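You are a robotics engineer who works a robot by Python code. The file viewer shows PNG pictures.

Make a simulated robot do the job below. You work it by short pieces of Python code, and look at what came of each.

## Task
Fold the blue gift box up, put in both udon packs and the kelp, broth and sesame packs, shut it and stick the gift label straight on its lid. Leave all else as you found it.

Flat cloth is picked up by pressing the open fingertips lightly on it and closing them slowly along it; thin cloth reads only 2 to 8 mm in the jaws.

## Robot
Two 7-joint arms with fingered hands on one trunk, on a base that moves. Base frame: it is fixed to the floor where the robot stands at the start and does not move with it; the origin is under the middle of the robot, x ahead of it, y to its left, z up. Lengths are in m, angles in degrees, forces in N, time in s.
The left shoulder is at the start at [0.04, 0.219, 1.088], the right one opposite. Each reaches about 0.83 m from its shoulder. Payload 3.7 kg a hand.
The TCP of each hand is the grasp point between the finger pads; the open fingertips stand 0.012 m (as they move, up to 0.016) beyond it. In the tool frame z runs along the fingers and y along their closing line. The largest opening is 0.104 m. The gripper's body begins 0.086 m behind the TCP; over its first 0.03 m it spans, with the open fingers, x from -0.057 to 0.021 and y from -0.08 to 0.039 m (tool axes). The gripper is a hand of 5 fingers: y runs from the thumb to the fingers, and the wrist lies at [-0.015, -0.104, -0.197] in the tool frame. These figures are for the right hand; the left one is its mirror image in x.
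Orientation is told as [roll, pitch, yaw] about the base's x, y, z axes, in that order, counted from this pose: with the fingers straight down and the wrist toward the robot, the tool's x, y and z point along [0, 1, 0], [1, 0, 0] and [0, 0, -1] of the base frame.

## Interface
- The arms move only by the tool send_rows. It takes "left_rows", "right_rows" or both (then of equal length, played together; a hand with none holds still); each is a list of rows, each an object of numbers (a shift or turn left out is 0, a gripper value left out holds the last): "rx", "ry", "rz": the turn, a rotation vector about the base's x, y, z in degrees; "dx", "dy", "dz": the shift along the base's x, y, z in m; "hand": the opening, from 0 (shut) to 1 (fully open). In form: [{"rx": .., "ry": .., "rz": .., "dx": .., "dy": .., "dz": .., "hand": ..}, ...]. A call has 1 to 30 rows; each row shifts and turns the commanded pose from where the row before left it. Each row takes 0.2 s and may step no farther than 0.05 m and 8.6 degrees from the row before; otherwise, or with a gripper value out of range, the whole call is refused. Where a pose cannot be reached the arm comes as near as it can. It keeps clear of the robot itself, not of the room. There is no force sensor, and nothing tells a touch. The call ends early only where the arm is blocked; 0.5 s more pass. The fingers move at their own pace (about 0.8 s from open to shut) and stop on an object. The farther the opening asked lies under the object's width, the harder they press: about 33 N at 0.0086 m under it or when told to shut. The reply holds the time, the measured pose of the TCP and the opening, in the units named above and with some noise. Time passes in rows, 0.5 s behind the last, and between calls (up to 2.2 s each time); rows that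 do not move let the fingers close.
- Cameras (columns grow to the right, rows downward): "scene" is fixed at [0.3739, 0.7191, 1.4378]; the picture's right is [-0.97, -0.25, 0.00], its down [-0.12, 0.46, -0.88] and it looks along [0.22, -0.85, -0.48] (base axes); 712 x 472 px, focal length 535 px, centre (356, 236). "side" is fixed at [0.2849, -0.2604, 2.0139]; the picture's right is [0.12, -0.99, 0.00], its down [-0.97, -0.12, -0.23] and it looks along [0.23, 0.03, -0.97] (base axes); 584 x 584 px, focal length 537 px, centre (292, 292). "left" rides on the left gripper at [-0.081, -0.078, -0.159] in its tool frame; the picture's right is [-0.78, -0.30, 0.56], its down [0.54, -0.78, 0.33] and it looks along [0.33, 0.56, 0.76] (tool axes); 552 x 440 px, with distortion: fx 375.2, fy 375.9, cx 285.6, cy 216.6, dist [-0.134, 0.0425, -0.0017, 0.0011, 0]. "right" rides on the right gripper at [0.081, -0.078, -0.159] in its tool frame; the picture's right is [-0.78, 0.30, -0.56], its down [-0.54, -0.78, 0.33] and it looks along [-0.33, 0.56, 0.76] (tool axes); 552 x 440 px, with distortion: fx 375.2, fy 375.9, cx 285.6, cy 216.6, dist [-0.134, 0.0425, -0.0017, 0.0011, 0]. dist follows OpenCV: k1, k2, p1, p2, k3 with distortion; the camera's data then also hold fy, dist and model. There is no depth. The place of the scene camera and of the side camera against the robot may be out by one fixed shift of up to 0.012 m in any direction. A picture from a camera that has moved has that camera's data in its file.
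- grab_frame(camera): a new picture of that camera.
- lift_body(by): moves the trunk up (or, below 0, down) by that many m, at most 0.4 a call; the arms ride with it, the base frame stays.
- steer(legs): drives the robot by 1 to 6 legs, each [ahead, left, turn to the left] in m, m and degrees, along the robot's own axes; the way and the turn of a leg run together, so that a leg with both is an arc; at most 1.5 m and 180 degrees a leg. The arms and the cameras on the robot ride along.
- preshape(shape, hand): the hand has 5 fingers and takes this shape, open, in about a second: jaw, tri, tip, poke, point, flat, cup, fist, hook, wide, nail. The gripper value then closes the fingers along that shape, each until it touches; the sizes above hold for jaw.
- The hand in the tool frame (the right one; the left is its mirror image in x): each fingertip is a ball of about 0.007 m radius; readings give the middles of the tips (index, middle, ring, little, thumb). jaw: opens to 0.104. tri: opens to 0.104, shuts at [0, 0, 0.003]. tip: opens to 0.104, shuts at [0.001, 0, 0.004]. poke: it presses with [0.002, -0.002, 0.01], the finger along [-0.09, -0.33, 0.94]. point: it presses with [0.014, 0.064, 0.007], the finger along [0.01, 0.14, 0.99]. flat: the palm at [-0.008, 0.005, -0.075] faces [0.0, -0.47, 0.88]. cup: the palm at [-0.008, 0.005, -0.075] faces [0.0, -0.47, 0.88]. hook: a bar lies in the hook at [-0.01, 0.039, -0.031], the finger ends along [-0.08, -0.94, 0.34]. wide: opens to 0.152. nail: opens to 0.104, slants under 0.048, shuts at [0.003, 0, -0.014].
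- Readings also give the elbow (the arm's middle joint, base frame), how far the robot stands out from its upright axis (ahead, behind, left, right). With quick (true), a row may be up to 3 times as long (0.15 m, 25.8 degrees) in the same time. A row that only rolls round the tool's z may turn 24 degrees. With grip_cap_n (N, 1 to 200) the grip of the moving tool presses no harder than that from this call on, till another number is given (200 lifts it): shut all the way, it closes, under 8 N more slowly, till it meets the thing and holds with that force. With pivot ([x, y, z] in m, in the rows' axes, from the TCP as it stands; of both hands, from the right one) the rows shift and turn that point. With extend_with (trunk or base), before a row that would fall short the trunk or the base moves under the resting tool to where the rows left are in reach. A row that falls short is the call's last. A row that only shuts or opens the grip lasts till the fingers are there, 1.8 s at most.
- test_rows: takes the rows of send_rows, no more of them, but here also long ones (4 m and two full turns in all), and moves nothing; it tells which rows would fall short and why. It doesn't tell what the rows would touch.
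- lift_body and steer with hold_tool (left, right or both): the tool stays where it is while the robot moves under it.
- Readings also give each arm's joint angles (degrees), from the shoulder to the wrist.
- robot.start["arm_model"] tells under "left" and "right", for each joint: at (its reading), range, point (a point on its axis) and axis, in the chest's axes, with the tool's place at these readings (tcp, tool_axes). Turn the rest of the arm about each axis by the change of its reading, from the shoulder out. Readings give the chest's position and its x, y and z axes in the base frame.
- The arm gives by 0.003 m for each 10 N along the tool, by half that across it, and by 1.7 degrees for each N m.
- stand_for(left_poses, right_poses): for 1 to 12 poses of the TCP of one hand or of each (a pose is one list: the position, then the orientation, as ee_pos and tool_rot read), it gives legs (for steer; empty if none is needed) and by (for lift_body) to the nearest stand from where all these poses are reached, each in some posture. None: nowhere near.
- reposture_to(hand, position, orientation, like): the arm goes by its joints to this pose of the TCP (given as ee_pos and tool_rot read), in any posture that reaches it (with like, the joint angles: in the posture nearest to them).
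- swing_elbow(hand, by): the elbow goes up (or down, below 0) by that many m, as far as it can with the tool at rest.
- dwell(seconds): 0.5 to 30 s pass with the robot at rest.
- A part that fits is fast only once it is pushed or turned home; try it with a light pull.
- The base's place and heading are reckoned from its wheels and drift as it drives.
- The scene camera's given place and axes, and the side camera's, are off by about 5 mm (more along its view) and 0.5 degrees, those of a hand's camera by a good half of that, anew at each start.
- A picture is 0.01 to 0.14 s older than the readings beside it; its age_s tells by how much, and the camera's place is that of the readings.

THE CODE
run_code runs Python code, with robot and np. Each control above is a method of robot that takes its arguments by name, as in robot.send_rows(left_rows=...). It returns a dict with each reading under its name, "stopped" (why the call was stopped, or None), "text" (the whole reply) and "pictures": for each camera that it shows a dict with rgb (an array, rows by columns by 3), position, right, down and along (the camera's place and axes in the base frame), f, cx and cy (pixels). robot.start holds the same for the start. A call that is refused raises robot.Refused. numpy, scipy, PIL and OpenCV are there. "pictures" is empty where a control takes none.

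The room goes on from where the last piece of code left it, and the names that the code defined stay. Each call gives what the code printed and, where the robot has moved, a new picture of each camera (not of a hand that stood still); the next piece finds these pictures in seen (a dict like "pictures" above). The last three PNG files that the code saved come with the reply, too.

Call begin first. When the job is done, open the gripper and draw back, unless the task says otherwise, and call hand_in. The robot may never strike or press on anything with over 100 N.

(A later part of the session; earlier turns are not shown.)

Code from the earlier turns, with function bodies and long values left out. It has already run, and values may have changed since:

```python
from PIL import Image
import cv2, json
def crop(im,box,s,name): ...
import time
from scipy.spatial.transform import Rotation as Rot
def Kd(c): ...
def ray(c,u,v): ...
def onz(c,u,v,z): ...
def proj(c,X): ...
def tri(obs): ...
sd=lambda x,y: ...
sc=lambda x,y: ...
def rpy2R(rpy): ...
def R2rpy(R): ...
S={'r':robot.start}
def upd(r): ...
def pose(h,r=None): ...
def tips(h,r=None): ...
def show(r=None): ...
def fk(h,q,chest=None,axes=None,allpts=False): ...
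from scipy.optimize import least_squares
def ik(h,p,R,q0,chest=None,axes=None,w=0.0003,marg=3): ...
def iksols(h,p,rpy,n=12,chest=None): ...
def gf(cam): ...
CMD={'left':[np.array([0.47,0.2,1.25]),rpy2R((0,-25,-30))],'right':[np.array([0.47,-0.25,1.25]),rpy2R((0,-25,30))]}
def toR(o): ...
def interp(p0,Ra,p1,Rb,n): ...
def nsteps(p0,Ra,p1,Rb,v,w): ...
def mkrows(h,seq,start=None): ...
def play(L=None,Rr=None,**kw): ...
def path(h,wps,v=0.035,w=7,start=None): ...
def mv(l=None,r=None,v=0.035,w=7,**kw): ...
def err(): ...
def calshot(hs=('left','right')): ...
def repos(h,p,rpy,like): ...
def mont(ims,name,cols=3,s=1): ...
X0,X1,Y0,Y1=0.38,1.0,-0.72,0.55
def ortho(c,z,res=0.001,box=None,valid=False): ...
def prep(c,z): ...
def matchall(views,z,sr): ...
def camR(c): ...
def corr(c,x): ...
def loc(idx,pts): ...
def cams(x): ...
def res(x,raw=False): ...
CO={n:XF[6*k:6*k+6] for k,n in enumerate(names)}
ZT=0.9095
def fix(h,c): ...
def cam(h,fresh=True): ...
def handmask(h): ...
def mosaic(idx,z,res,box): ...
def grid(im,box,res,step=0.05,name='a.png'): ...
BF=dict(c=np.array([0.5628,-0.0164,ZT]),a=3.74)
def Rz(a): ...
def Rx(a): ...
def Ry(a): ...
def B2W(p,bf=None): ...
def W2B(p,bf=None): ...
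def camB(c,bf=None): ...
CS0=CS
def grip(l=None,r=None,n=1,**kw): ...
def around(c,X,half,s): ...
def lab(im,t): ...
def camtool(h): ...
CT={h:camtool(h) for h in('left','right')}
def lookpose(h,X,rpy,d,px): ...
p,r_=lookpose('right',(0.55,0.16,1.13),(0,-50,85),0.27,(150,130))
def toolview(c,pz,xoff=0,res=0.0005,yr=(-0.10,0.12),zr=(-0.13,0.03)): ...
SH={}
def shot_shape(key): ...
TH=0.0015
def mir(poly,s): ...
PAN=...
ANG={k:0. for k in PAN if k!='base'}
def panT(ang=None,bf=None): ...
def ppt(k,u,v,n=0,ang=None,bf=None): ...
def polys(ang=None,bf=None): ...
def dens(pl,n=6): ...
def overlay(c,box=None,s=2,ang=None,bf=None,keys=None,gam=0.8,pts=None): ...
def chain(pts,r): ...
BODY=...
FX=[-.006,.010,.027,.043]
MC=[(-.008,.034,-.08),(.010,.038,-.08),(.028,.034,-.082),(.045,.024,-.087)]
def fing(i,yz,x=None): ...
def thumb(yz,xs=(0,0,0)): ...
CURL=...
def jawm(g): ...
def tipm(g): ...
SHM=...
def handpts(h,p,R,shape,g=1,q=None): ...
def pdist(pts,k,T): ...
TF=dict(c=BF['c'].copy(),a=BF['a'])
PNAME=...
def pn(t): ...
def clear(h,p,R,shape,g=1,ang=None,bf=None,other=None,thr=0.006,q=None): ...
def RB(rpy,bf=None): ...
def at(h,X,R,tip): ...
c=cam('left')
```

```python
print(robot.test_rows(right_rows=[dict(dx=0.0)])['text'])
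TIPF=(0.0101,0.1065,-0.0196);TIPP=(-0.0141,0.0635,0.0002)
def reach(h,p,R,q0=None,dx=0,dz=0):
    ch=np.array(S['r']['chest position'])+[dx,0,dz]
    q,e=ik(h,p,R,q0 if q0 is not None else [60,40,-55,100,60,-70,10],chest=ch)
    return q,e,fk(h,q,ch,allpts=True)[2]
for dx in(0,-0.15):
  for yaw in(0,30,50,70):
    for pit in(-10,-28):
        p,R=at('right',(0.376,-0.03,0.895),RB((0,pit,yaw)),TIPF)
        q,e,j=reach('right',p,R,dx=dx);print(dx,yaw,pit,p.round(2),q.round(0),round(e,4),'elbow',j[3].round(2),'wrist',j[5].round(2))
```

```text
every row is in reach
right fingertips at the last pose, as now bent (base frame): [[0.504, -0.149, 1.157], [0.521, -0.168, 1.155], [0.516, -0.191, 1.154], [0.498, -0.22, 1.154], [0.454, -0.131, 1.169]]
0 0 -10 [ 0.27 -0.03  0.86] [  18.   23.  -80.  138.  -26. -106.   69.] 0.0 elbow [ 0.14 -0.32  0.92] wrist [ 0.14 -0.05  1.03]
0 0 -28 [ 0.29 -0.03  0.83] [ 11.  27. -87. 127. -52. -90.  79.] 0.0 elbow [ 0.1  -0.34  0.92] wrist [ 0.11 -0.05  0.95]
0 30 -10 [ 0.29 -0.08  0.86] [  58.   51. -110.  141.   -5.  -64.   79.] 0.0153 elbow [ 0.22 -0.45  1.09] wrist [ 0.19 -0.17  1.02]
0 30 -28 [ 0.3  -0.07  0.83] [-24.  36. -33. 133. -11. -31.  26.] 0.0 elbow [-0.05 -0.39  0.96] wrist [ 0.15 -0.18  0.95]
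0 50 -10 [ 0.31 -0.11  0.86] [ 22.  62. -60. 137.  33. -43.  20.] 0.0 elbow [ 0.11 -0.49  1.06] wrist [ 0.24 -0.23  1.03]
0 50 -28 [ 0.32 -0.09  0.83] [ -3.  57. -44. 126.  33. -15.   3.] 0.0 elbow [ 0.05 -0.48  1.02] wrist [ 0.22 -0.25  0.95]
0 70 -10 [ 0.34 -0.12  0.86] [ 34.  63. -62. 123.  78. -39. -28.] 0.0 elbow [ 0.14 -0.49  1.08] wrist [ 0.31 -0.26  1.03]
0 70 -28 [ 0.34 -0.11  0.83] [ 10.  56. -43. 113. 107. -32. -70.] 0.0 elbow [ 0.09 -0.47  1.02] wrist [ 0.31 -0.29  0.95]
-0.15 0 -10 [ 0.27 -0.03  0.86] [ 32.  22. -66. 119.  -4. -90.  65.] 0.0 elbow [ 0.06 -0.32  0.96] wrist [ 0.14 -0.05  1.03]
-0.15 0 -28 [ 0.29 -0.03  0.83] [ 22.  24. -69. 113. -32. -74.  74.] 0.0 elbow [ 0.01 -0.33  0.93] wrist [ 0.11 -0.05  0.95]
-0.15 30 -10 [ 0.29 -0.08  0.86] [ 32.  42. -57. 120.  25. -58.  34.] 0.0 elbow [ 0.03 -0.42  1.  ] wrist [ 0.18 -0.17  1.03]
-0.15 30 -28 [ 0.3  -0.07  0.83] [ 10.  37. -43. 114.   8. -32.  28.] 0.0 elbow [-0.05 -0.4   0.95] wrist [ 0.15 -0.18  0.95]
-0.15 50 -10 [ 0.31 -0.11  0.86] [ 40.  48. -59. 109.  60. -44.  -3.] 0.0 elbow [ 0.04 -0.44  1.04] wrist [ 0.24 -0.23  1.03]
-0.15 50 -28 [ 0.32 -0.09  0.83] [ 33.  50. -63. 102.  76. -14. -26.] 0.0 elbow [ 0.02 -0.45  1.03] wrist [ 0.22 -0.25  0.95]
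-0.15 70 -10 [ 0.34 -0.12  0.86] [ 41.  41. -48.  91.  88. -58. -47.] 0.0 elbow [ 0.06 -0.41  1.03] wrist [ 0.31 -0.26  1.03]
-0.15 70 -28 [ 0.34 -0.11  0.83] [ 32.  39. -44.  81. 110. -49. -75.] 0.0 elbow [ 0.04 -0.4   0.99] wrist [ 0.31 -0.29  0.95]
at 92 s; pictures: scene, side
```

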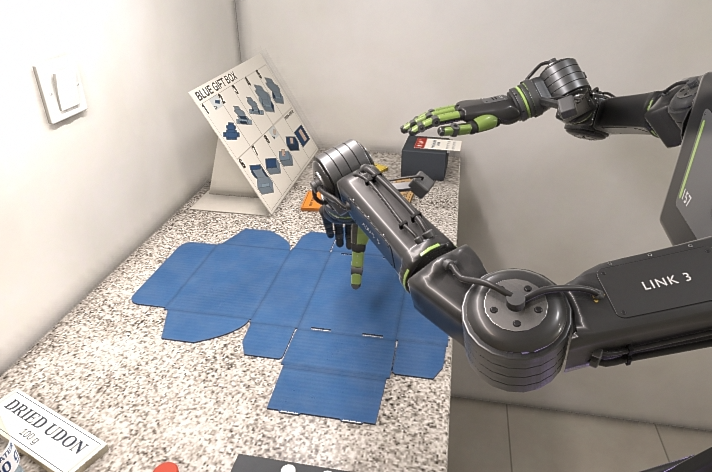

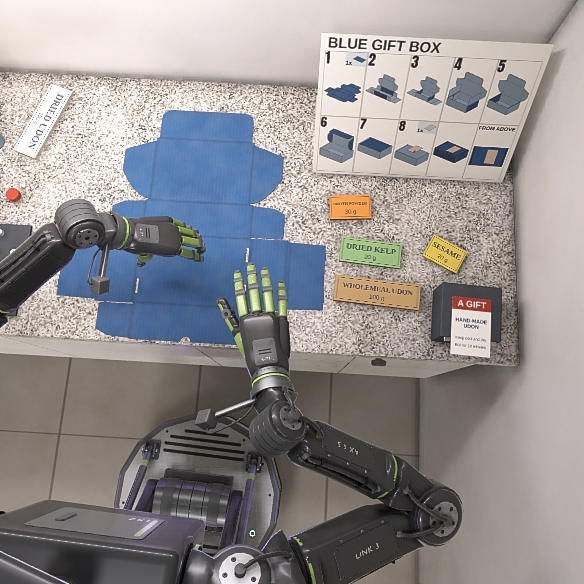

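```python
REF=[prep(c,ZT) for c in CS0]   # reference granite views, original frame
ODO=dict(R=np.eye(3),t=np.zeros(3))  # original -> reported
def xcam(c,R,t):
    d=dict(c);d['position']=R@c['position']+t
    for k in('right','down','along'): d[k]=R@c[k]
    return d
def fix(h,c):
    d=corr(c,CO[h])
    return xcam(d,ODO['R'],ODO['t']) if h in('scene','side') else d
def granite_matches(c,sr=10):
    co=xcam(c,ODO['R'].T,-ODO['R'].T@ODO['t']);g,good=prep(co,ZT);hw=18;out=[]
    for a in range(hw+sr+1,g.shape[0]-hw-sr-1,22):
      for b in range(hw+sr+1,g.shape[1]-hw-sr-1,22):
        if not good[a,b]: continue
        t=g[a-hw:a+hw+1,b-hw:b+hw+1]
        if t.std()<3: continue
        best=None
        for rg,rgood in REF:
            if not rgood[a,b]: continue
            s=cv2.matchTemplate(rg[a-hw-sr:a+hw+sr+1,b-hw-sr:b+hw+sr+1],t,cv2.TM_CCOEFF_NORMED)
            _,m,_,(u,v)=cv2.minMaxLoc(s)
            if m<0.65 or u in(0,2*sr) or v in(0,2*sr) or (best and m<best[0]): continue
            du=.5*(s[v,u-1]-s[v,u+1])/(s[v,u-1]-2*m+s[v,u+1]);dv=.5*(s[v-1,u]-s[v+1,u])/(s[v-1,u]-2*m+s[v+1,u])
            best=(m,np.array([X1-(a+v+dv-sr)*.001,Y1-(b+u+du-sr)*.001,ZT]))
        if best: out.append((proj(co,[X1-a*.001,Y1-b*.001,ZT])[0],best[1]))
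    return out
def register(cs,sr=15):
    A=[];Bm=[]
    for c in cs:
        for uv,X in granite_matches(c,sr): A.append(X);Bm.append(onz(c,uv[0],uv[1],ZT))
    A=np.array(A);Bm=np.array(Bm)
    f=lambda x:((A@Rz(x[2]*57.3).T+[x[0],x[1],0])-Bm)[:,:2].ravel()*1000
    s=least_squares(f,np.zeros(3),loss='soft_l1',x_scale=0.001)
    print('n',len(A),'res mm',np.median(np.abs(s.fun)).round(2),'x',s.x)
    R=Rz(s.x[2]*57.3);t=np.array([s.x[0],s.x[1],0])
    dR=R@ODO['R'].T;dt=t-dR@ODO['t']
    print('shift at box mm',((dR@BF['c']+dt-BF['c'])*1000).round(1))
    for F in(BF,TF): F['c']=dR@F['c']+dt;F['a']+=np.degrees(np.arctan2(dR[1,0],dR[0,0]))
    ODO['R'],ODO['t']=R,t
def sync(hs=('left','right')):
    for h in hs: CMD[h]=list(pose(h))
def play(L=None,Rr=None,test=True,**kw):
    n=max(len(L or []),len(Rr or []));seqs={}
    for h,s in(('left',L),('right',Rr)):
        if s: s=list(s); s+= [(s[-1][0],s[-1][1])]*(n-len(s)); seqs[h]=s
    for i in range(0,n,30):
        a={h+'_rows':mkrows(h,s[i:i+30]) for h,s in seqs.items()}
        if test:
            tx=robot.test_rows(**a)['text']
            if 'every row is in reach' not in tx: print('TEST:',tx);raise RuntimeError('out of reach')
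        r=upd(robot.send_rows(**a,**kw))
        for h,s in seqs.items():
            e=s[i:i+30][-1];CMD[h]=[np.array(e[0]),np.array(e[1])]
        extra=[l for l in r['text'].split('\n') if l.split(':')[0] not in r]
        if extra: print('NOTE',extra)
        if r['stopped'] or any('short' in l for l in extra):
            print('STOPPED',r['stopped']);sync(seqs);raise RuntimeError('stopped')
    return r
sync(['right'])
mv(l=(B2W((0.02,0.12,0.13)),RB((0,0,-60))),r=((0.58,-0.25,1.08),(0,0,30)))
upd(robot.preshape(shape='jaw',hand='right'))
r=upd(robot.steer(legs=[[-0.10,0,0]]));show();sync()
upd(robot.dwell(seconds=1));sync()
cs=[cam('left'),cam('right'),cam('left'),cam('right')]
register(cs);print(BF)
```

```text
left [0.473, 0.1066, 1.0386] [0.2, -0.1, -56.1] 0.1016 jaw q [77.7, 33.6, -63.1, 81.5, 84.4, -71.5, -13.0] elb [0.2035, 0.381, 1.1532]
right [0.4775, -0.2494, 1.0792] [0.1, 0.2, 29.9] 0.1026 jaw q [70.2, 44.9, -43.9, 86.9, 71.0, -83.0, 1.4] elb [0.1619, -0.4323, 1.1376]
t 97.2 stopped None base [-0.099, -0.0032, -0.3] chest [-0.0989, 0.0001, 1.2018]
n 227 res mm 0.61 x [-0.0017  0.0003  0.0033]
shift at box mm [-1.7  2.2 -0. ]
{'c': array([ 0.5611, -0.0142,  0.9095]), 'a': np.float64(3.9298072023574933)}
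at 98 s; pictures: scene, right, left, side
```

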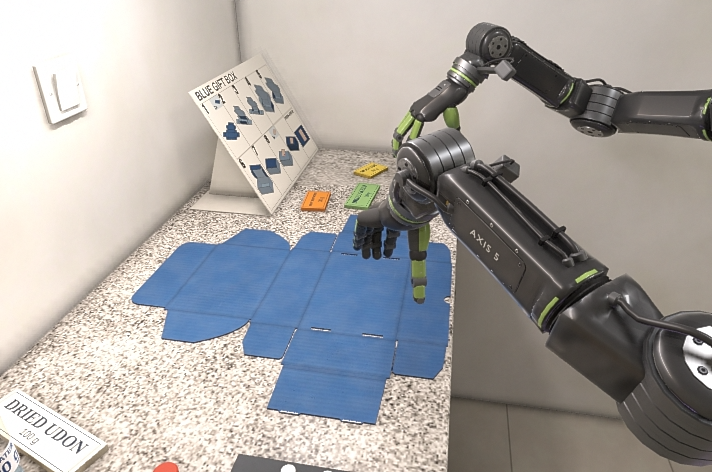

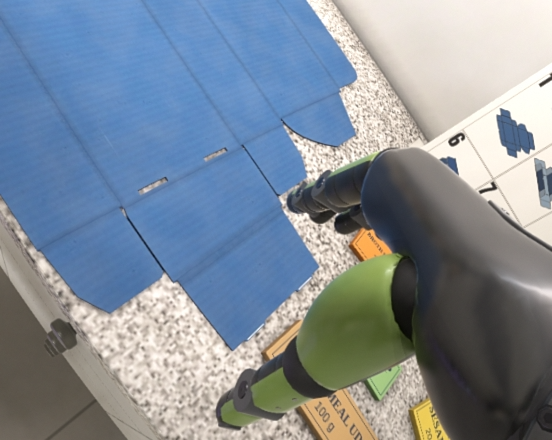

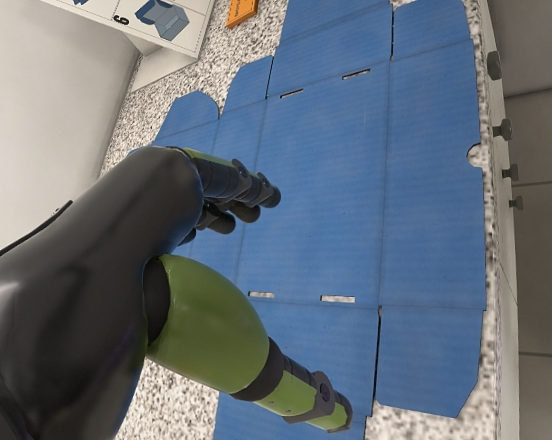

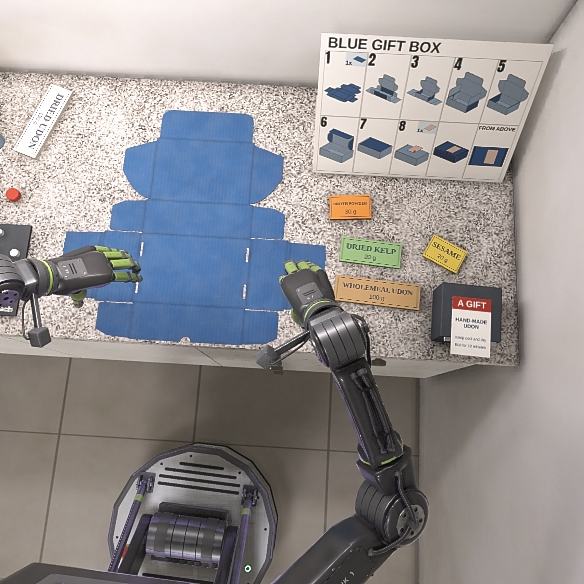

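```python
mv(r=((0.42,-0.25,1.06),(0,0,40)),l=(B2W((0.0,0.03,0.05)),RB((0,0,-80)),0.75))
for z in(0.024,0.020,0.017,0.015,0.013,0.011,0.009):
    mv(l=(B2W((0.0,0.03,z)),None))
    p,R=pose('left');t=tips('left')
    print(z,'err',((p-CMD['left'][0])*1000).round(1),'tip z',((t[:,2]-ZT)*1000).round(1),'y',(np.array(S['r']['left_fingertips'])[:,1]*1000).round(1),'z',(np.array(S['r']['left_fingertips'])[:,2]*1000).round(1),S['r']['chest position'][2])
```

```text
TEST: left hand would fall short: row 5 (row 5: the arm is stretched; short by 0.009 m and 1.0 degrees; no clear posture reaches the last pose from here; it does with the base 0.1 m ahead and 0.0 to the left; it does with the tool turned by [7.0, -29.0, 0.0] degrees about the base axes; with extend_with the robot looks for a place from which the rows are in reach)
left fingertips at the last pose, as now bent (base frame): [[0.568, -0.042, 0.957], [0.585, -0.039, 0.956], [0.601, -0.036, 0.96], [0.615, -0.029, 0.979], [0.546, 0.074, 0.958]]
right fingertips at the last pose, as now bent (base frame): [[0.457, -0.209, 1.058], [0.471, -0.22, 1.058], [0.482, -0.233, 1.062], [0.49, -0.245, 1.081], [0.372, -0.287, 1.06]]
Traceback (most recent call last):
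  File "code19", line 2, in <module>
    mv(r=((0.42,-0.25,1.06),(0,0,40)),l=(B2W((0.0,0.03,0.05)),RB((0,0,-80)),0.75))
    ~~^^^^^^^^^^^^^^^^^^^^^^^^^^^^^^^^^^^^^^^^^^^^^^^^^^^^^^^^^^^^^^^^^^^^^^^^^^^^
  File "code6", line 45, in mv
    return play(path('left',l,v,w) if l else None,path('right',r,v,w) if r else None,**kw)
  File "code18", line 51, in play
    if 'every row is in reach' not in tx: print('TEST:',tx);raise RuntimeError('out of reach')
                                                            ^^^^^^^^^^^^^^^^^^^^^^^^^^^^^^^^^^
RuntimeError: out of reach
at 98 s; pictures: scene, side
```

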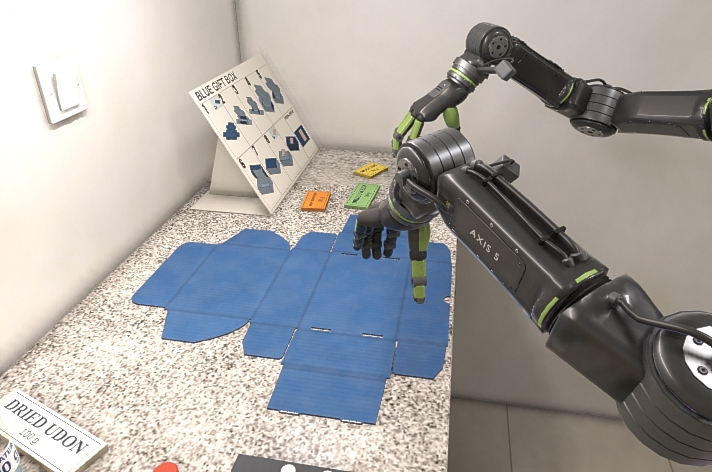

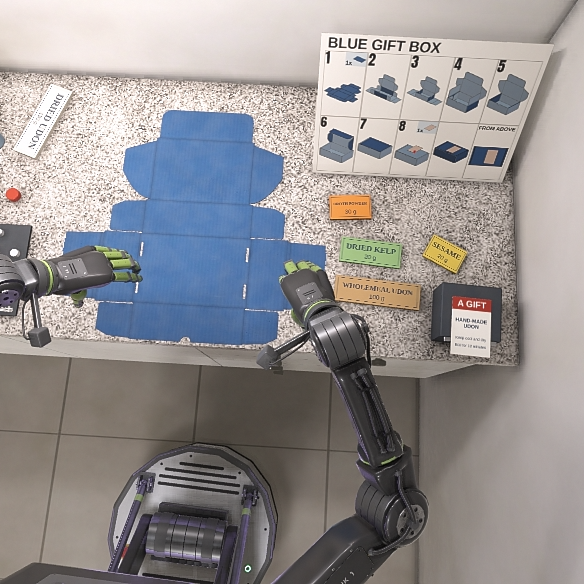

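```python
mv(r=((0.42,-0.25,1.06),(0,0,40)),l=(B2W((-0.01,0.03,0.05)),RB((0,0,-65)),0.75))
for z in(0.024,0.020,0.017,0.015,0.013,0.011,0.009):
    mv(l=(B2W((-0.01,0.03,z)),None))
    p,R=pose('left');t=tips('left')
    print(z,'err',((p-CMD['left'][0])*1000).round(1),'tip z',((t[:,2]-ZT)*1000).round(1),'y',(np.array(S['r']['left_fingertips'])[:,1]*1000).round(1),'z',(np.array(S['r']['left_fingertips'])[:,2]*1000).round(1),S['r']['chest position'][2])
```

```text
0.024 err [ 1.9 -1.7 -0.3] tip z [19.5 20.  24.4 37.1 20.4] y [ 46.4  45.   47.4  43.5 -47. ] z [  4.3   3.8  -0.6 -13.3   3.2] 1.2024
0.02 err [1.2 0.2 0.8] tip z [16.6 17.1 21.5 34.2 17.5] y [ 46.4  45.   47.4  43.5 -47. ] z [  4.3   3.8  -0.6 -13.3   3.2] 1.2024
0.017 err [ 2.  -0.4 -0.1] tip z [12.6 13.1 17.5 30.2 13.7] y [ 46.4  45.   47.4  43.5 -47. ] z [  4.3   3.8  -0.6 -13.3   3.2] 1.2024
0.015 err [ 0.9 -0.2  0.4] tip z [11.2 11.7 16.1 28.8 12.1] y [ 46.4  45.   47.4  43.5 -47. ] z [  4.3   3.8  -0.6 -13.3   3.2] 1.2024
0.013 err [ 2.  -1.3  2.3] tip z [11.3 11.8 16.3 29.  11.8] y [ 46.4  45.   47.4  43.5 -47. ] z [  4.3   3.8  -0.6 -13.3   3.2] 1.2024
0.011 err [ 2.3 -1.7  4.1] tip z [11.2 12.7 16.2 28.9 11.5] y [ 46.4  45.5  47.4  43.5 -47. ] z [  4.3   2.8  -0.6 -13.3   3.2] 1.2039
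0.009 err [ 2.4 -1.5  6.2] tip z [11.4 11.1 16.4 29.2 11.5] y [ 46.4  44.4  47.4  43.5 -47. ] z [  4.3   4.6  -0.6 -13.3   3.2] 1.2038
at 105 s; pictures: scene, right, left, side
```

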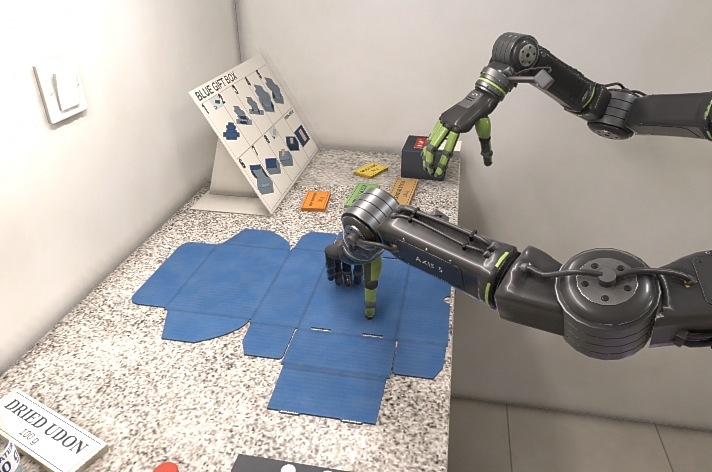

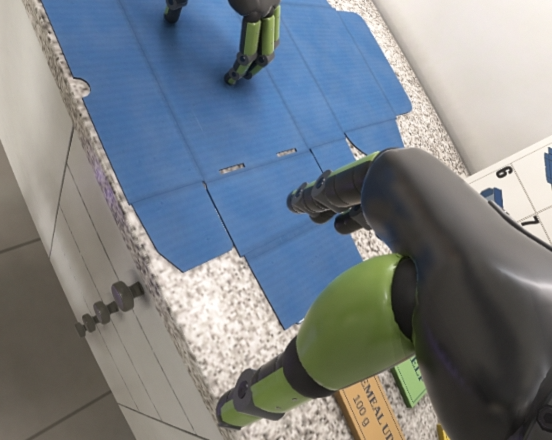

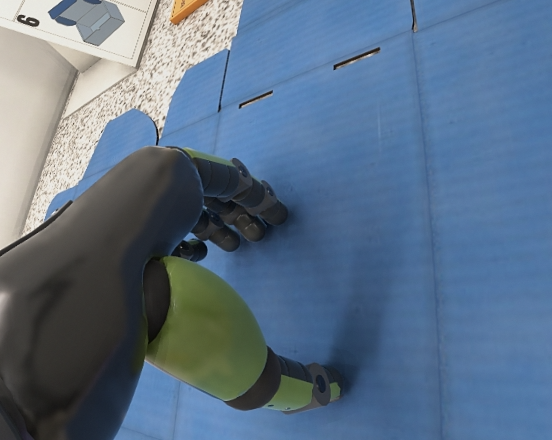

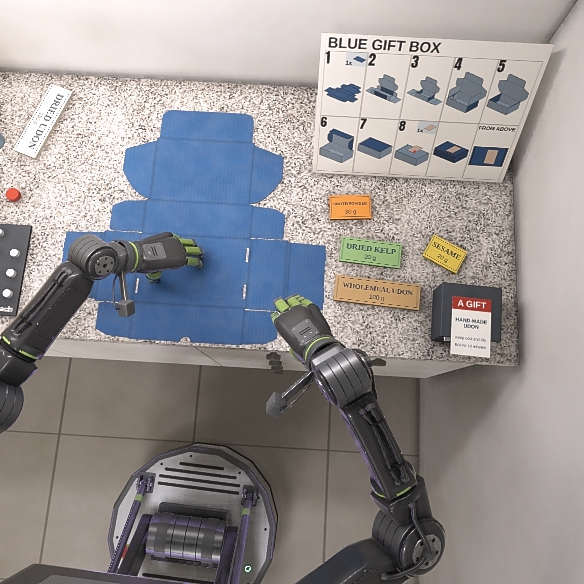

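```python
mv(l=(B2W((-0.01,0.03,0.012)),None))
mv(l=(B2W((-0.065,0.045,0.012)),None),v=0.008);err()
BF['c']=B2W((-0.055,0.015,0))
def view(names,s=1.5,boxes=None,fn='a.png',cols=2,**kw):
    global CC
    CC={n:cam(n) for n in names};bx={'side':(20,110,360,420),'scene':(120,120,560,450)};bx.update(boxes or{})
    ims=[overlay(CC[n],bx.get(n),s={'side':2.1,'scene':1.9}.get(n,1.45)*s/1.5,**kw) for n in names]
    mont(ims,fn,cols=cols)
view(['side','right'])
```

```text
left pos [0.4952 0.0259 0.9236] err mm [ 2.  -0.3  2.1] rot [-0.4 -0.6  0.1] w 0.0774 q [ 69.  20. -68.  68.  79. -60. -21.]
right pos [ 0.4193 -0.2505  1.063 ] err mm [-0.7 -0.5  3. ] rot [-0.1 -0.1 -0.3] w 0.1026 q [ 63.  53. -40. 100.  79. -82.  -3.]
at 107 s; pictures: scene, left, side, a.png
```

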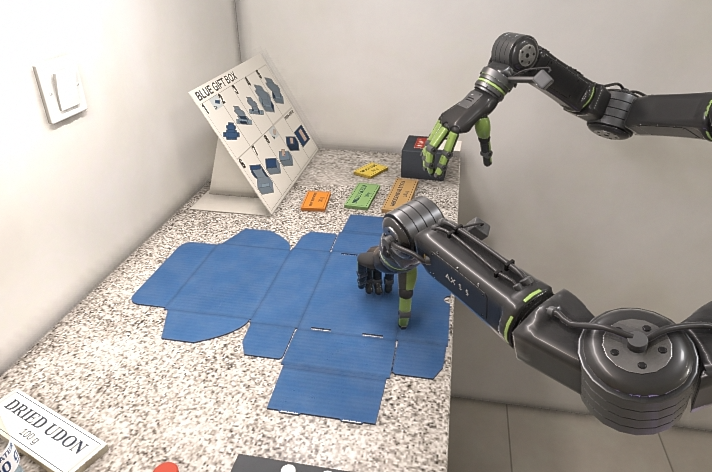

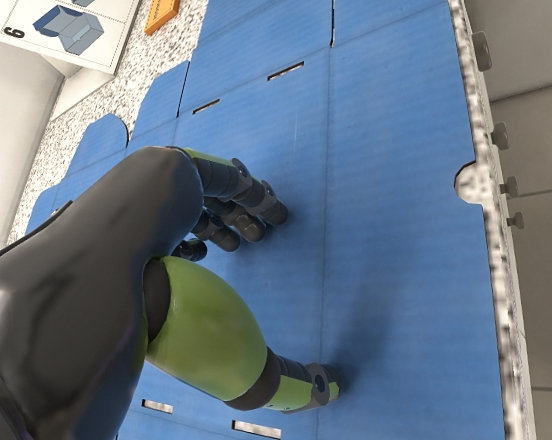

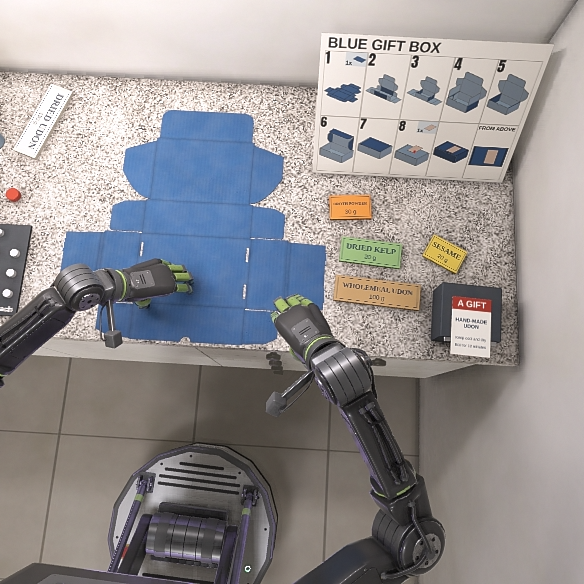

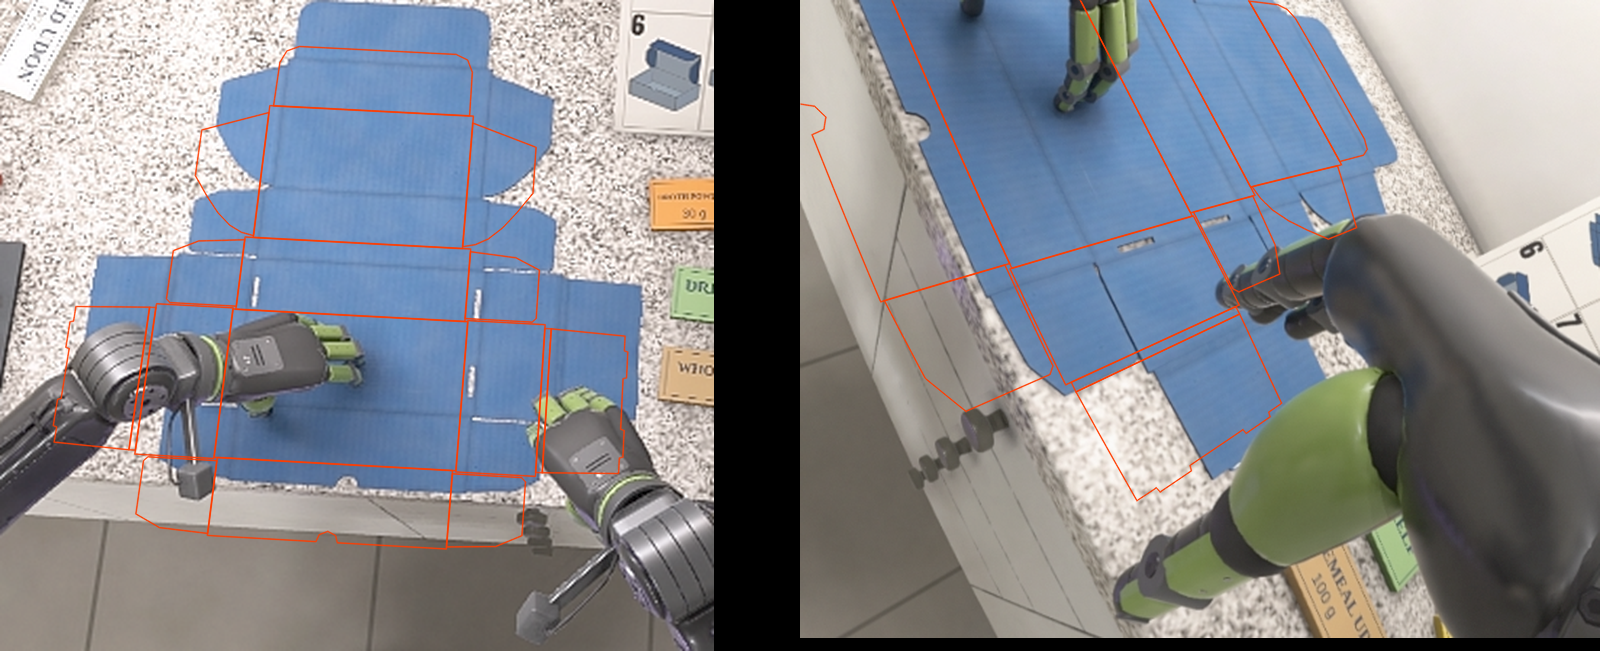

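```python
BF['c']=TF['c'].copy()
mv(l=(B2W((-0.065,0.06,0.07)),None),v=0.02)
mv(l=at('left',B2W((0.04,0.14,0.08)),RB((0,0,-20)),TIPF),r=at('right',B2W((0.04,-0.14,0.08)),RB((0,0,20)),TIPF))
upd(robot.preshape(shape='flat',hand='left'));upd(robot.preshape(shape='flat',hand='right'))
def other(h,shape,g=1): return handpts(h,*CMD[h],shape,g,S['r'][h+'_joint angles'])
def rep(hs=('left','right')):
    for h in hs:
        p,R=pose(h);t=tips(h);print('  ',h,'err',((p-CMD[h][0])*1000).round(1),'tipz',((t[:,2]-ZT)*1000).round(1),'w',S['r'][h+'_gripper_width'])
pl=at('left',B2W((0.04,0.10,0.02)),RB((0,0,-20)),TIPF);pr=at('right',B2W((0.04,-0.10,0.02)),RB((0,0,20)),TIPF)
print(clear('left',*pl,'flat',other=handpts('right',*pr,'flat'),thr=0.02))
for z in(0.03,0.014,0.010,0.007,0.004):
    mv(l=at('left',B2W((0.04,0.10,z)),RB((0,0,-20)),TIPF),r=at('right',B2W((0.04,-0.10,z)),RB((0,0,20)),TIPF),v=0.02);print(z);rep()
```

```text
{'base': (11.0, 'm2'), 'Sl': (15.4, 'r2'), 'table': (12.5, 'm2')}
0.03
   left err [1.1 0.2 0.3] tipz [32.9 29.6 34.5 44.3 58. ] w 0.0
   right err [-2.2  1.7  1.3] tipz [36.5 31.2 35.9 42.7 58.7] w 0.0
0.014
   left err [1.5 1.5 0.7] tipz [16.3 14.  18.9 28.6 42.4] w 0.0
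   right err [-2.5 -0.6  3.4] tipz [20.8 17.1 21.9 30.9 44.6] w 0.0
0.01
   left err [3.4 0.  0.3] tipz [12.  10.8 14.7 24.3 38.1] w 0.0
   right err [-3.4  0.4  2.4] tipz [15.7 11.9 16.8 25.7 39.5] w 0.0
0.007
   left err [2.7 0.4 1.1] tipz [10.3 10.  13.1 22.6 36.2] w 0.0
   right err [-3.2 -0.4  2.9] tipz [13.3  9.6 14.4 23.4 37.1] w 0.0
0.004
   left err [2.6 0.5 1.6] tipz [12.5  7.7 11.5 20.5 34. ] w 0.096
   right err [-1.8  0.5  4. ] tipz [12.3  9.3 13.4 22.1 35.7] w 0.0
at 117 s; pictures: scene, right, left, side
```

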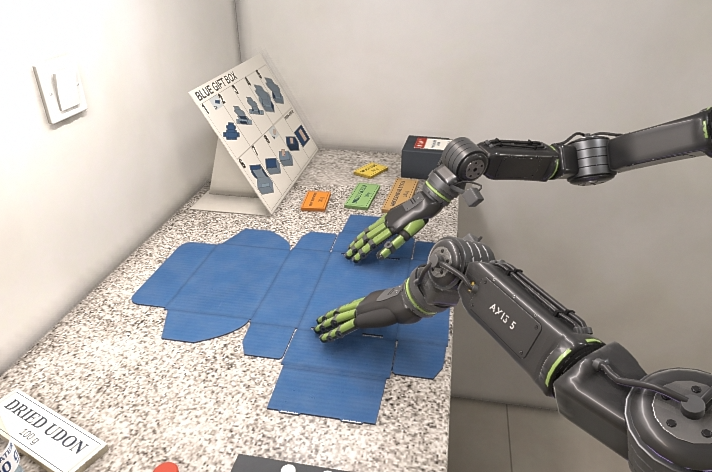

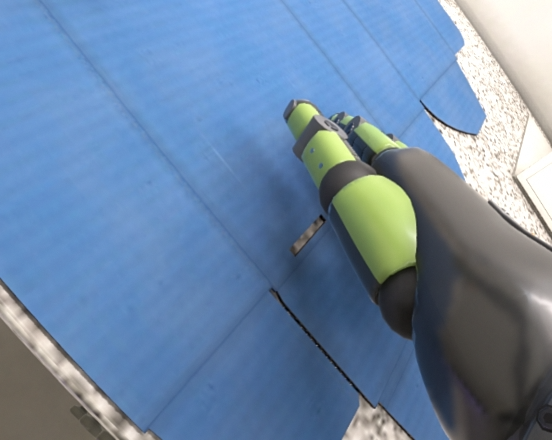

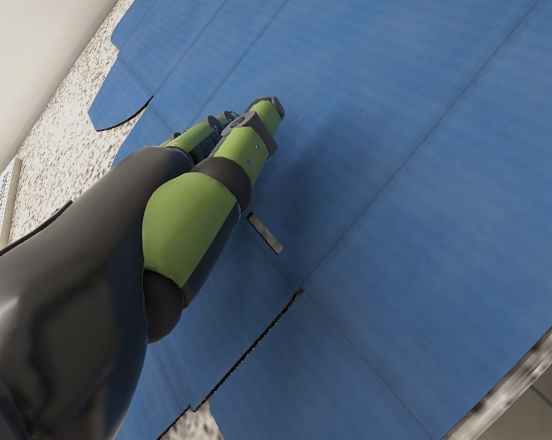

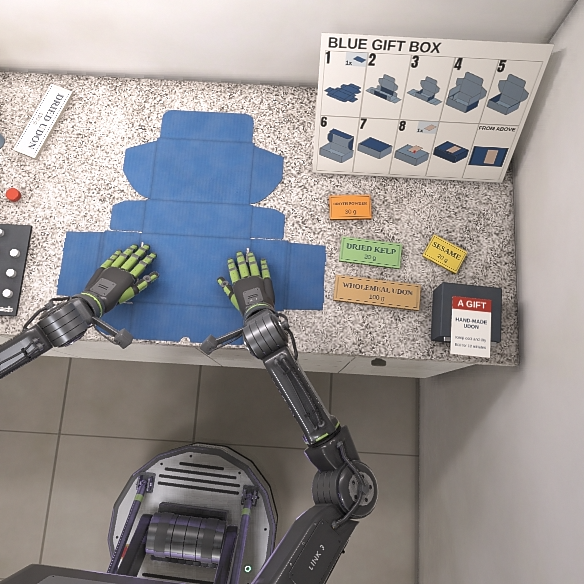

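```python
def shift(h,d,bf=None): return (CMD[h][0]+Rz((bf or BF)['a'])@np.array(d,float),None)
mv(l=shift('left',(0,0,-.002)),r=shift('right',(0,0,-.003)));rep()
mv(l=shift('left',(-0.055,0.015,0)),r=shift('right',(-0.055,0.015,0)),v=0.007);rep()
BF['c']=B2W((-0.055,0.015,0))
view(['side','scene'])
```

```text
left err [3.  0.  3.1] tipz [12.5  8.6 11.5 20.4 33.8] w 0.096
   right err [-2.5  0.8  3.8] tipz [ 9.6  9.  10.7 19.3 32.8] w 0.0
   left err [2.8 1.  3.8] tipz [13.5  8.5 12.6 21.4 34.7] w 0.096
   right err [ 1.6 -0.4  5.6] tipz [12.2  9.  13.4 21.6 34.9] w 0.0
at 120 s; pictures: scene, right, left, side, a.png
```

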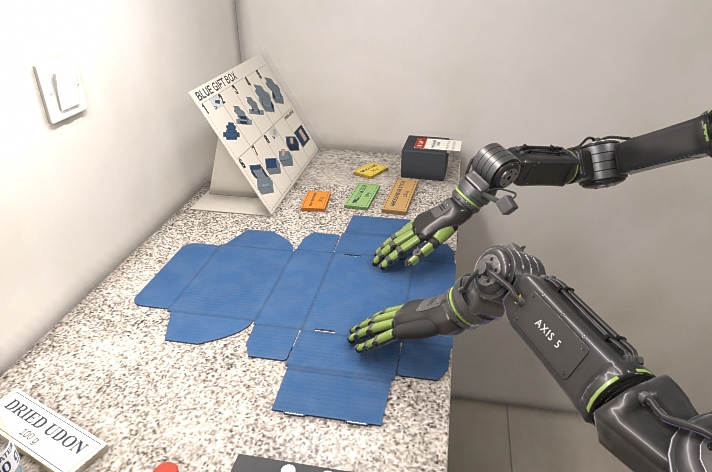

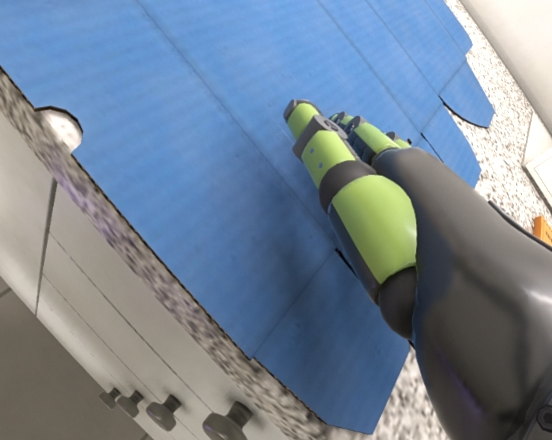

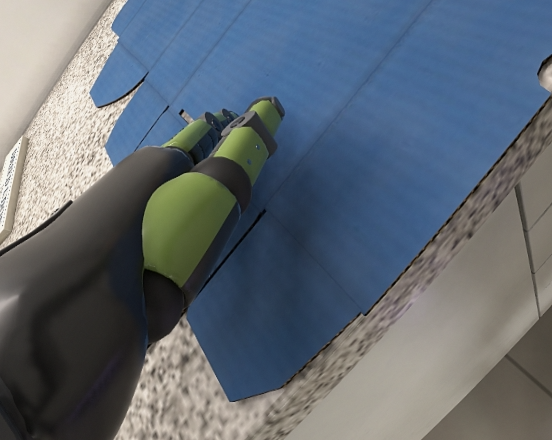

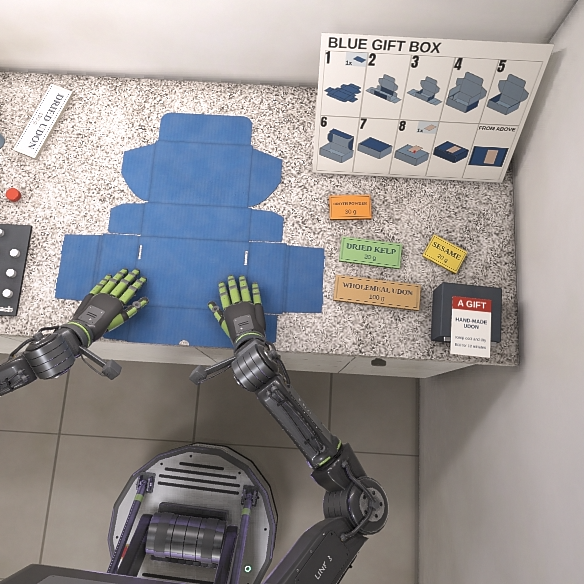

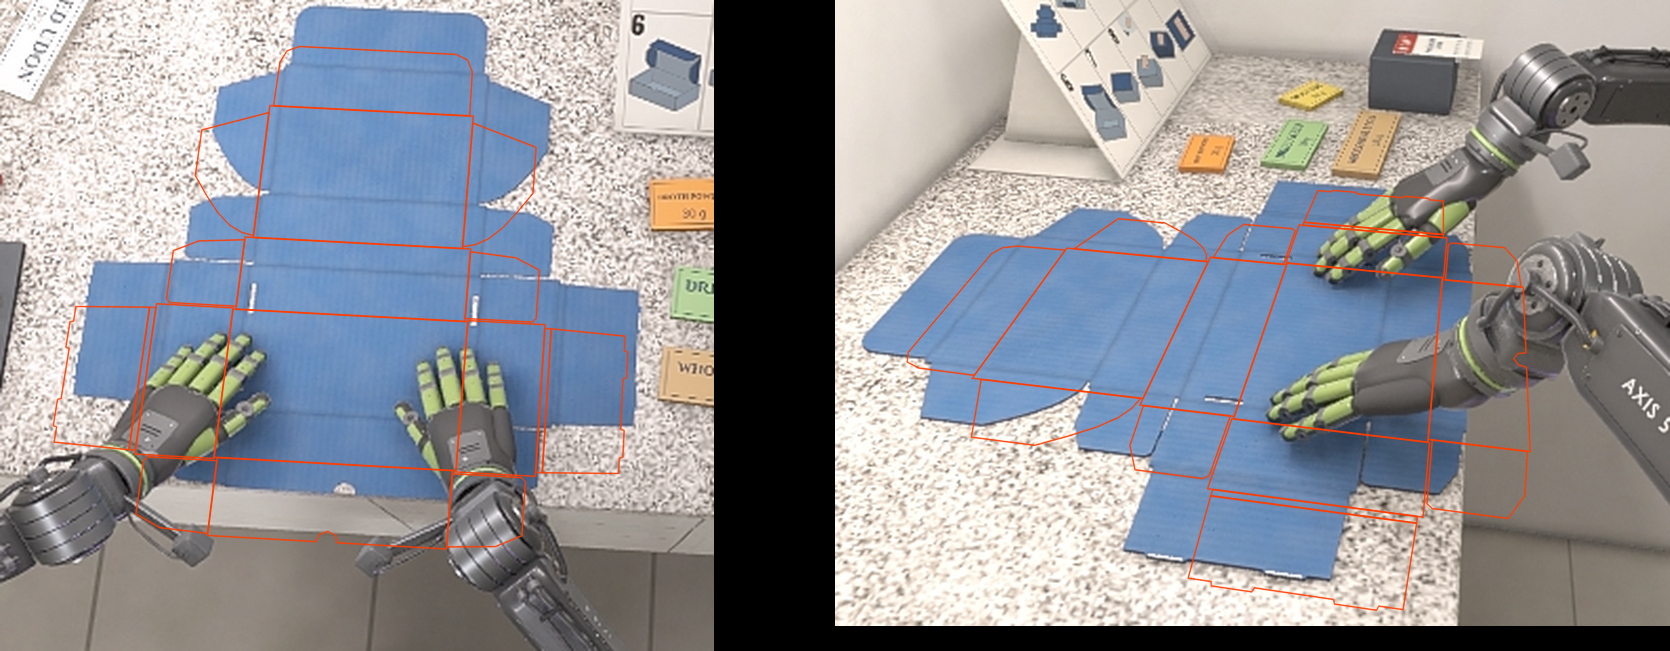

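```python
mv(l=shift('left',(0,0.06,0.08)),r=shift('right',(0,-0.06,0.08)),v=0.025)
BF['c']=B2W((0.048,-0.013,0))
a=toolview(SH['nail.45']['cams']['right'],SH['nail.45']['pose'],xoff=-0.002,res=0.00012,yr=(-0.062,0.062),zr=(-0.04,0.005))
b=toolview(SH['tip.3']['cams']['right'],SH['tip.3']['pose'],xoff=-0.002,res=0.00012,yr=(-0.062,0.062),zr=(-0.025,0.02))
mont([a,b],'a.png',cols=1);print(SH['nail.45']['tips'],SH['tip.3']['tips'])
```

```text
[[-0.0014  0.0309 -0.0138]
 [ 0.0098 -0.0038 -0.0469]
 [ 0.0249 -0.0069 -0.0551]
 [ 0.0372 -0.0076 -0.0619]
 [-0.0013 -0.0306 -0.0135]] [[-0.0002  0.0217  0.0037]
 [ 0.0098 -0.0038 -0.0469]
 [ 0.0249 -0.0069 -0.0551]
 [ 0.0363 -0.0084 -0.0621]
 [-0.0004 -0.0233  0.0034]]
at 122 s; pictures: scene, right, left, side, a.png
```

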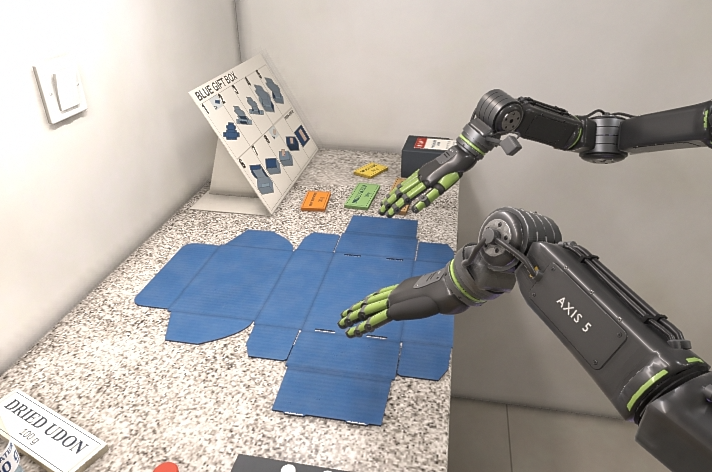

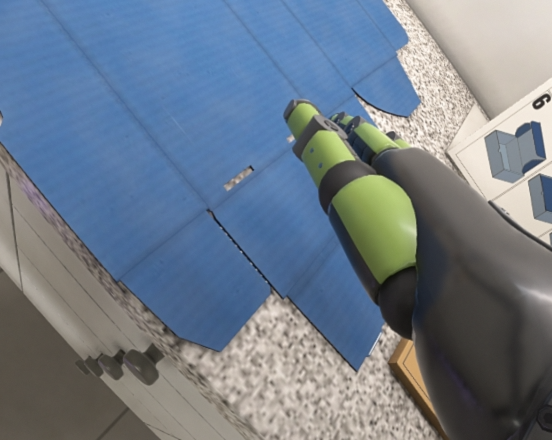

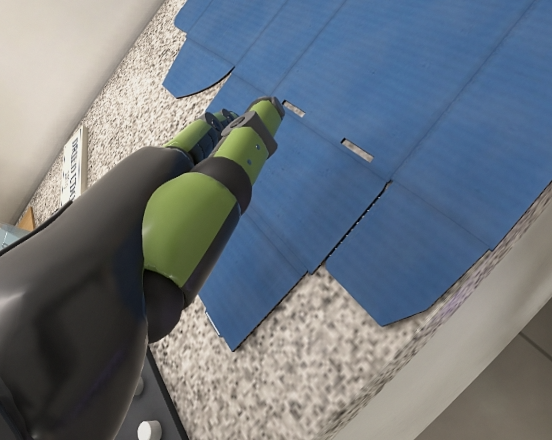

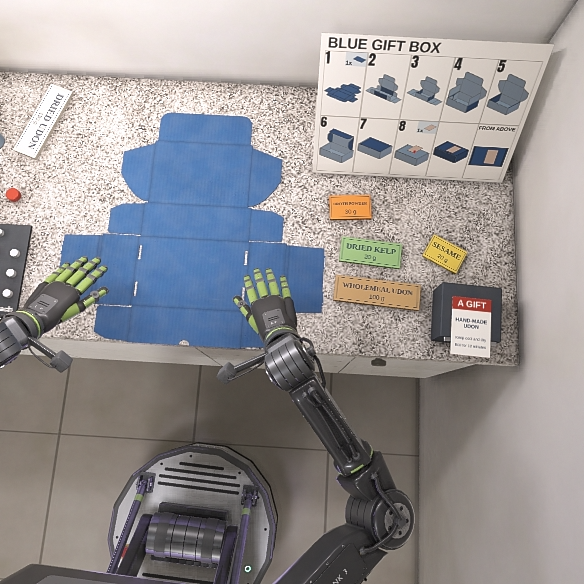

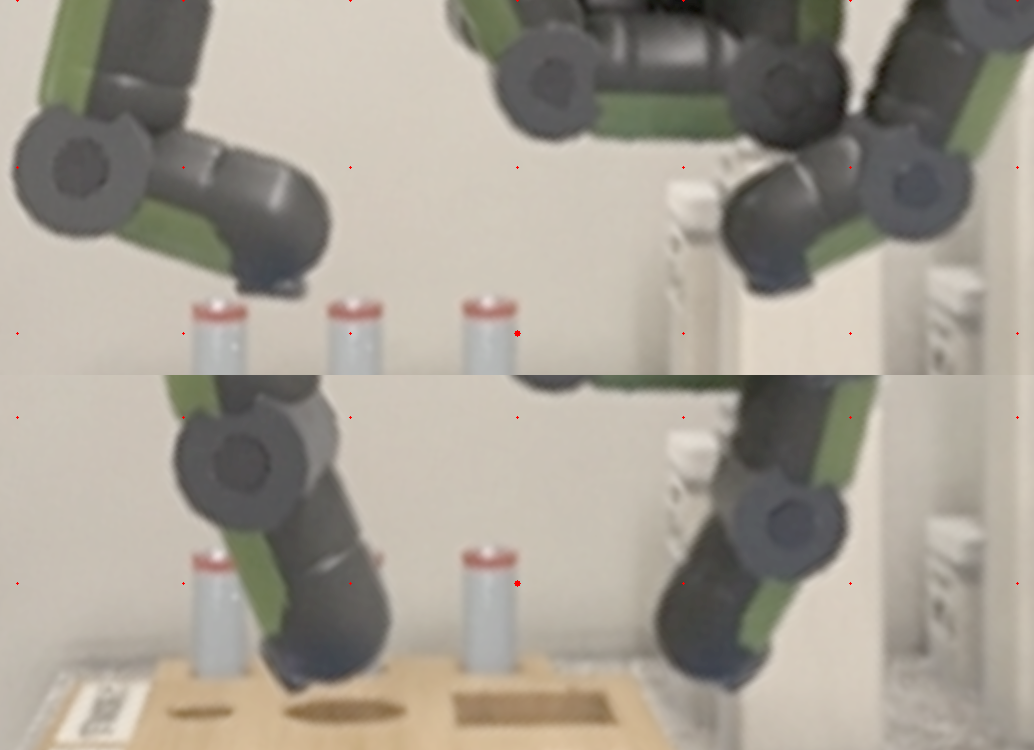

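```python
SHM['nail']=lambda g:thumb([(-.046,-.05),(-.0525,-.02),(-.0306,-.0135)])+fing(0,[(.06,-.041),(.048,-.018),(.031,-.0138)],-.0014)+CURL
def bluemask(c):
    f=cv2.GaussianBlur(c['rgb'].astype(np.float32),(0,0),0.6)
    return ((f[:,:,2]-f[:,:,0])>np.maximum(16,0.2*f[:,:,2]))&((f[:,:,1]-f[:,:,0])>0.07*f[:,:,2])
def occl(c,name):
    m=np.zeros(c['rgb'].shape[:2],np.uint8)
    for h in('left','right'):
        sh=S['r'][h+'_shape'];sh=sh if sh in SHM else 'jaw'
        pts,rs,_=handpts(h,*pose(h),sh,min(1,S['r'][h+'_gripper_width']/.104),S['r'][h+'_joint angles'])
        d=pts-c['position'];dep=d@c['along'];ok=(dep>0.045)&(np.linalg.norm(d,axis=1)<1.9*dep)
        for (u,v),r,z in zip(proj(c,pts[ok]),rs[ok],dep[ok]): cv2.circle(m,(int(u),int(v)),int(c['f']*(r*1.15+.003)/z)+2,255,-1)
    if name in('left','right'):
        mm=handmask(name);mm[:250]=0;m|=mm
    return m>0
def setp(keys,x,ang,bf):
    ang=dict(ang);bf=dict(bf);bf['c']=bf['c'].copy()
    for k,v in zip(keys,x):
        if k=='x': bf['c'][0]+=v/1000
        elif k=='y': bf['c'][1]+=v/1000
        elif k=='z': bf['c'][2]+=v/1000
        elif k in('a','p','r'): bf[k]=bf.get(k,0)+v
        else: ang[k]+=v
    return ang,bf
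def fit(keys,cs=None,it=6,apply=True,prior=60):
    cs=cs or CC;D={}
    for n,c in cs.items():
        b=cv2.morphologyEx(bluemask(c).astype(np.uint8),cv2.MORPH_CLOSE,np.ones((3,3),np.uint8))
        sdm=cv2.distanceTransform(1-b,cv2.DIST_L2,5)-cv2.distanceTransform(b,cv2.DIST_L2,5);sdm-=0.5*np.sign(sdm)
        D[n]=(cv2.GaussianBlur(sdm,(0,0),0.8),occl(c,n))
    from scipy.ndimage import map_coordinates
    x=np.zeros(len(keys))
    def edge(ang,bf): return np.concatenate([dens(pl,8) for pl in polys(ang,bf).values()])
    for i in range(it):
        ang,bf=setp(keys,x,ANG,BF);E=edge(ang,bf);sel={}
        for n,c in cs.items():
            H,W=c['rgb'].shape[:2];m=np.zeros((H,W),np.uint8)
            for pl in polys(ang,bf).values():
                d=dens(pl,8);dd=d-c['position'];ok=(dd@c['along']>0.02)&(np.linalg.norm(dd,axis=1)<2.2*(dd@c['along']))
                if ok.sum()>2: cv2.fillPoly(m,[(proj(c,d[ok])*16).astype(np.int32)],1,8,4)
            m=cv2.morphologyEx(m,cv2.MORPH_CLOSE,np.ones((7,7),np.uint8));din=cv2.distanceTransform(m,cv2.DIST_L2,3)
            uv=proj(c,E);dd=E-c['position'];ok=(dd@c['along']>0.02)&(np.linalg.norm(dd,axis=1)<1.5*(dd@c['along']))&(uv[:,0]>3)&(uv[:,0]<W-4)&(uv[:,1]>3)&(uv[:,1]<H-4)
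            ii=np.where(ok)[0];u,v=np.round(uv[ii]).astype(int).T
            sel[n]=ii[(din[v,u]<2)&~D[n][1][v,u]]
        def f(x):
            E=edge(*setp(keys,x,ANG,BF));o=[]
            for n,c in cs.items():
                if len(sel[n]):
                    uv=proj(c,E[sel[n]]);o.append(map_coordinates(D[n][0],[uv[:,1],uv[:,0]],order=1,mode='nearest')*(1 if n in('side','scene') else .5))
            return np.r_[np.concatenate(o),x/prior]
        s=least_squares(f,x+1e-3,loss='soft_l1' if i<it-3 else 'cauchy',f_scale=1.0,diff_step=None,x_scale=1,max_nfev=15,jac=lambda x:np.stack([(f(x+e*.2)-f(x-e*.2))/.4 for e in np.eye(len(x))],1));x=s.x
    ang,bf=setp(keys,x,ANG,BF)
    print('fit',{k:round(float(ang[k] if k in ang else v),1) for k,v in zip(keys,x)},'med px',np.median(np.abs(s.fun)).round(2),'| box in counter frame',(W2B(bf['c'],TF)*1000).round(1),round(bf['a']-TF['a'],2))
    if apply: ANG.update(ang);BF.update(bf)
def snap(names=('side','scene','left','right')):
    global CC
    CC={n:cam(n) for n in names}
def ov(names,s=1.5,boxes=None,fn='a.png',cols=2,**kw):
    bx={'side':(20,110,360,420),'scene':(120,120,560,450)};bx.update(boxes or{})
    mont([overlay(CC[n],bx.get(n),s={'side':2.1,'scene':1.9}.get(n,1.45)*s/1.5,**kw) for n in names],fn,cols=cols)
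def recal(hs=('left','right'),n=3):
    acc={h:[] for h in hs}
    for i in range(n):
        r=upd(robot.dwell(seconds=0.5))
        for h in hs: acc[h].append(pose(h))
    for h in hs: CMD[h]=[np.mean([a[0] for a in acc[h]],0),Rot.from_matrix([a[1] for a in acc[h]]).mean().as_matrix()]
recal()
snap();t0=time.time();fit(['x','y','a']);print(time.time()-t0)
for h in('left','right'): upd(robot.preshape(shape='nail',hand=h))
grip(.45,.45);print(S['r']['left_fingertips'],S['r']['right_fingertips'])
NI=(-.0014,.031,-.0138)
for h,s in(('left',1),('right',-1)):
    p,R=at(h,B2W((0.09,0.24*s,0.009)),RB((0,7,-5*s)),NI);print(reach(h,p,R)[:2],clear(h,p,R,'nail'))
```

```text
fit {'x': 0.3, 'y': 0.0, 'a': -0.1} med px 0.36 | box in counter frame [-6.7  2.   0. ] -0.06
0.46149468421936035
[[-0.0015, 0.0311, -0.0133], [0.0093, -0.0038, -0.0475], [0.0247, -0.0073, -0.0548], [0.0362, -0.0079, -0.0623], [-0.0005, -0.0306, -0.0138]] [[0.0013, 0.0303, -0.0142], [-0.0086, -0.0036, -0.0468], [-0.0251, -0.0071, -0.0557], [-0.0355, -0.0085, -0.0637], [0.0004, -0.0296, -0.015]]
(array([ 70.6367,  20.1794, -58.3319,  41.7017,  51.3792, -62.8374,  16.5381]), np.float64(1.582340357269833e-06)) {'table': (1.5, 'i2')}
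(array([ 78.8914,   8.5855, -51.2577,   7.5351,  59.058 , -52.7775, -14.0046]), np.float64(0.007235302036829797)) {'table': (1.5, 'i2')}
at 127 s; pictures: scene, right, left, side
```

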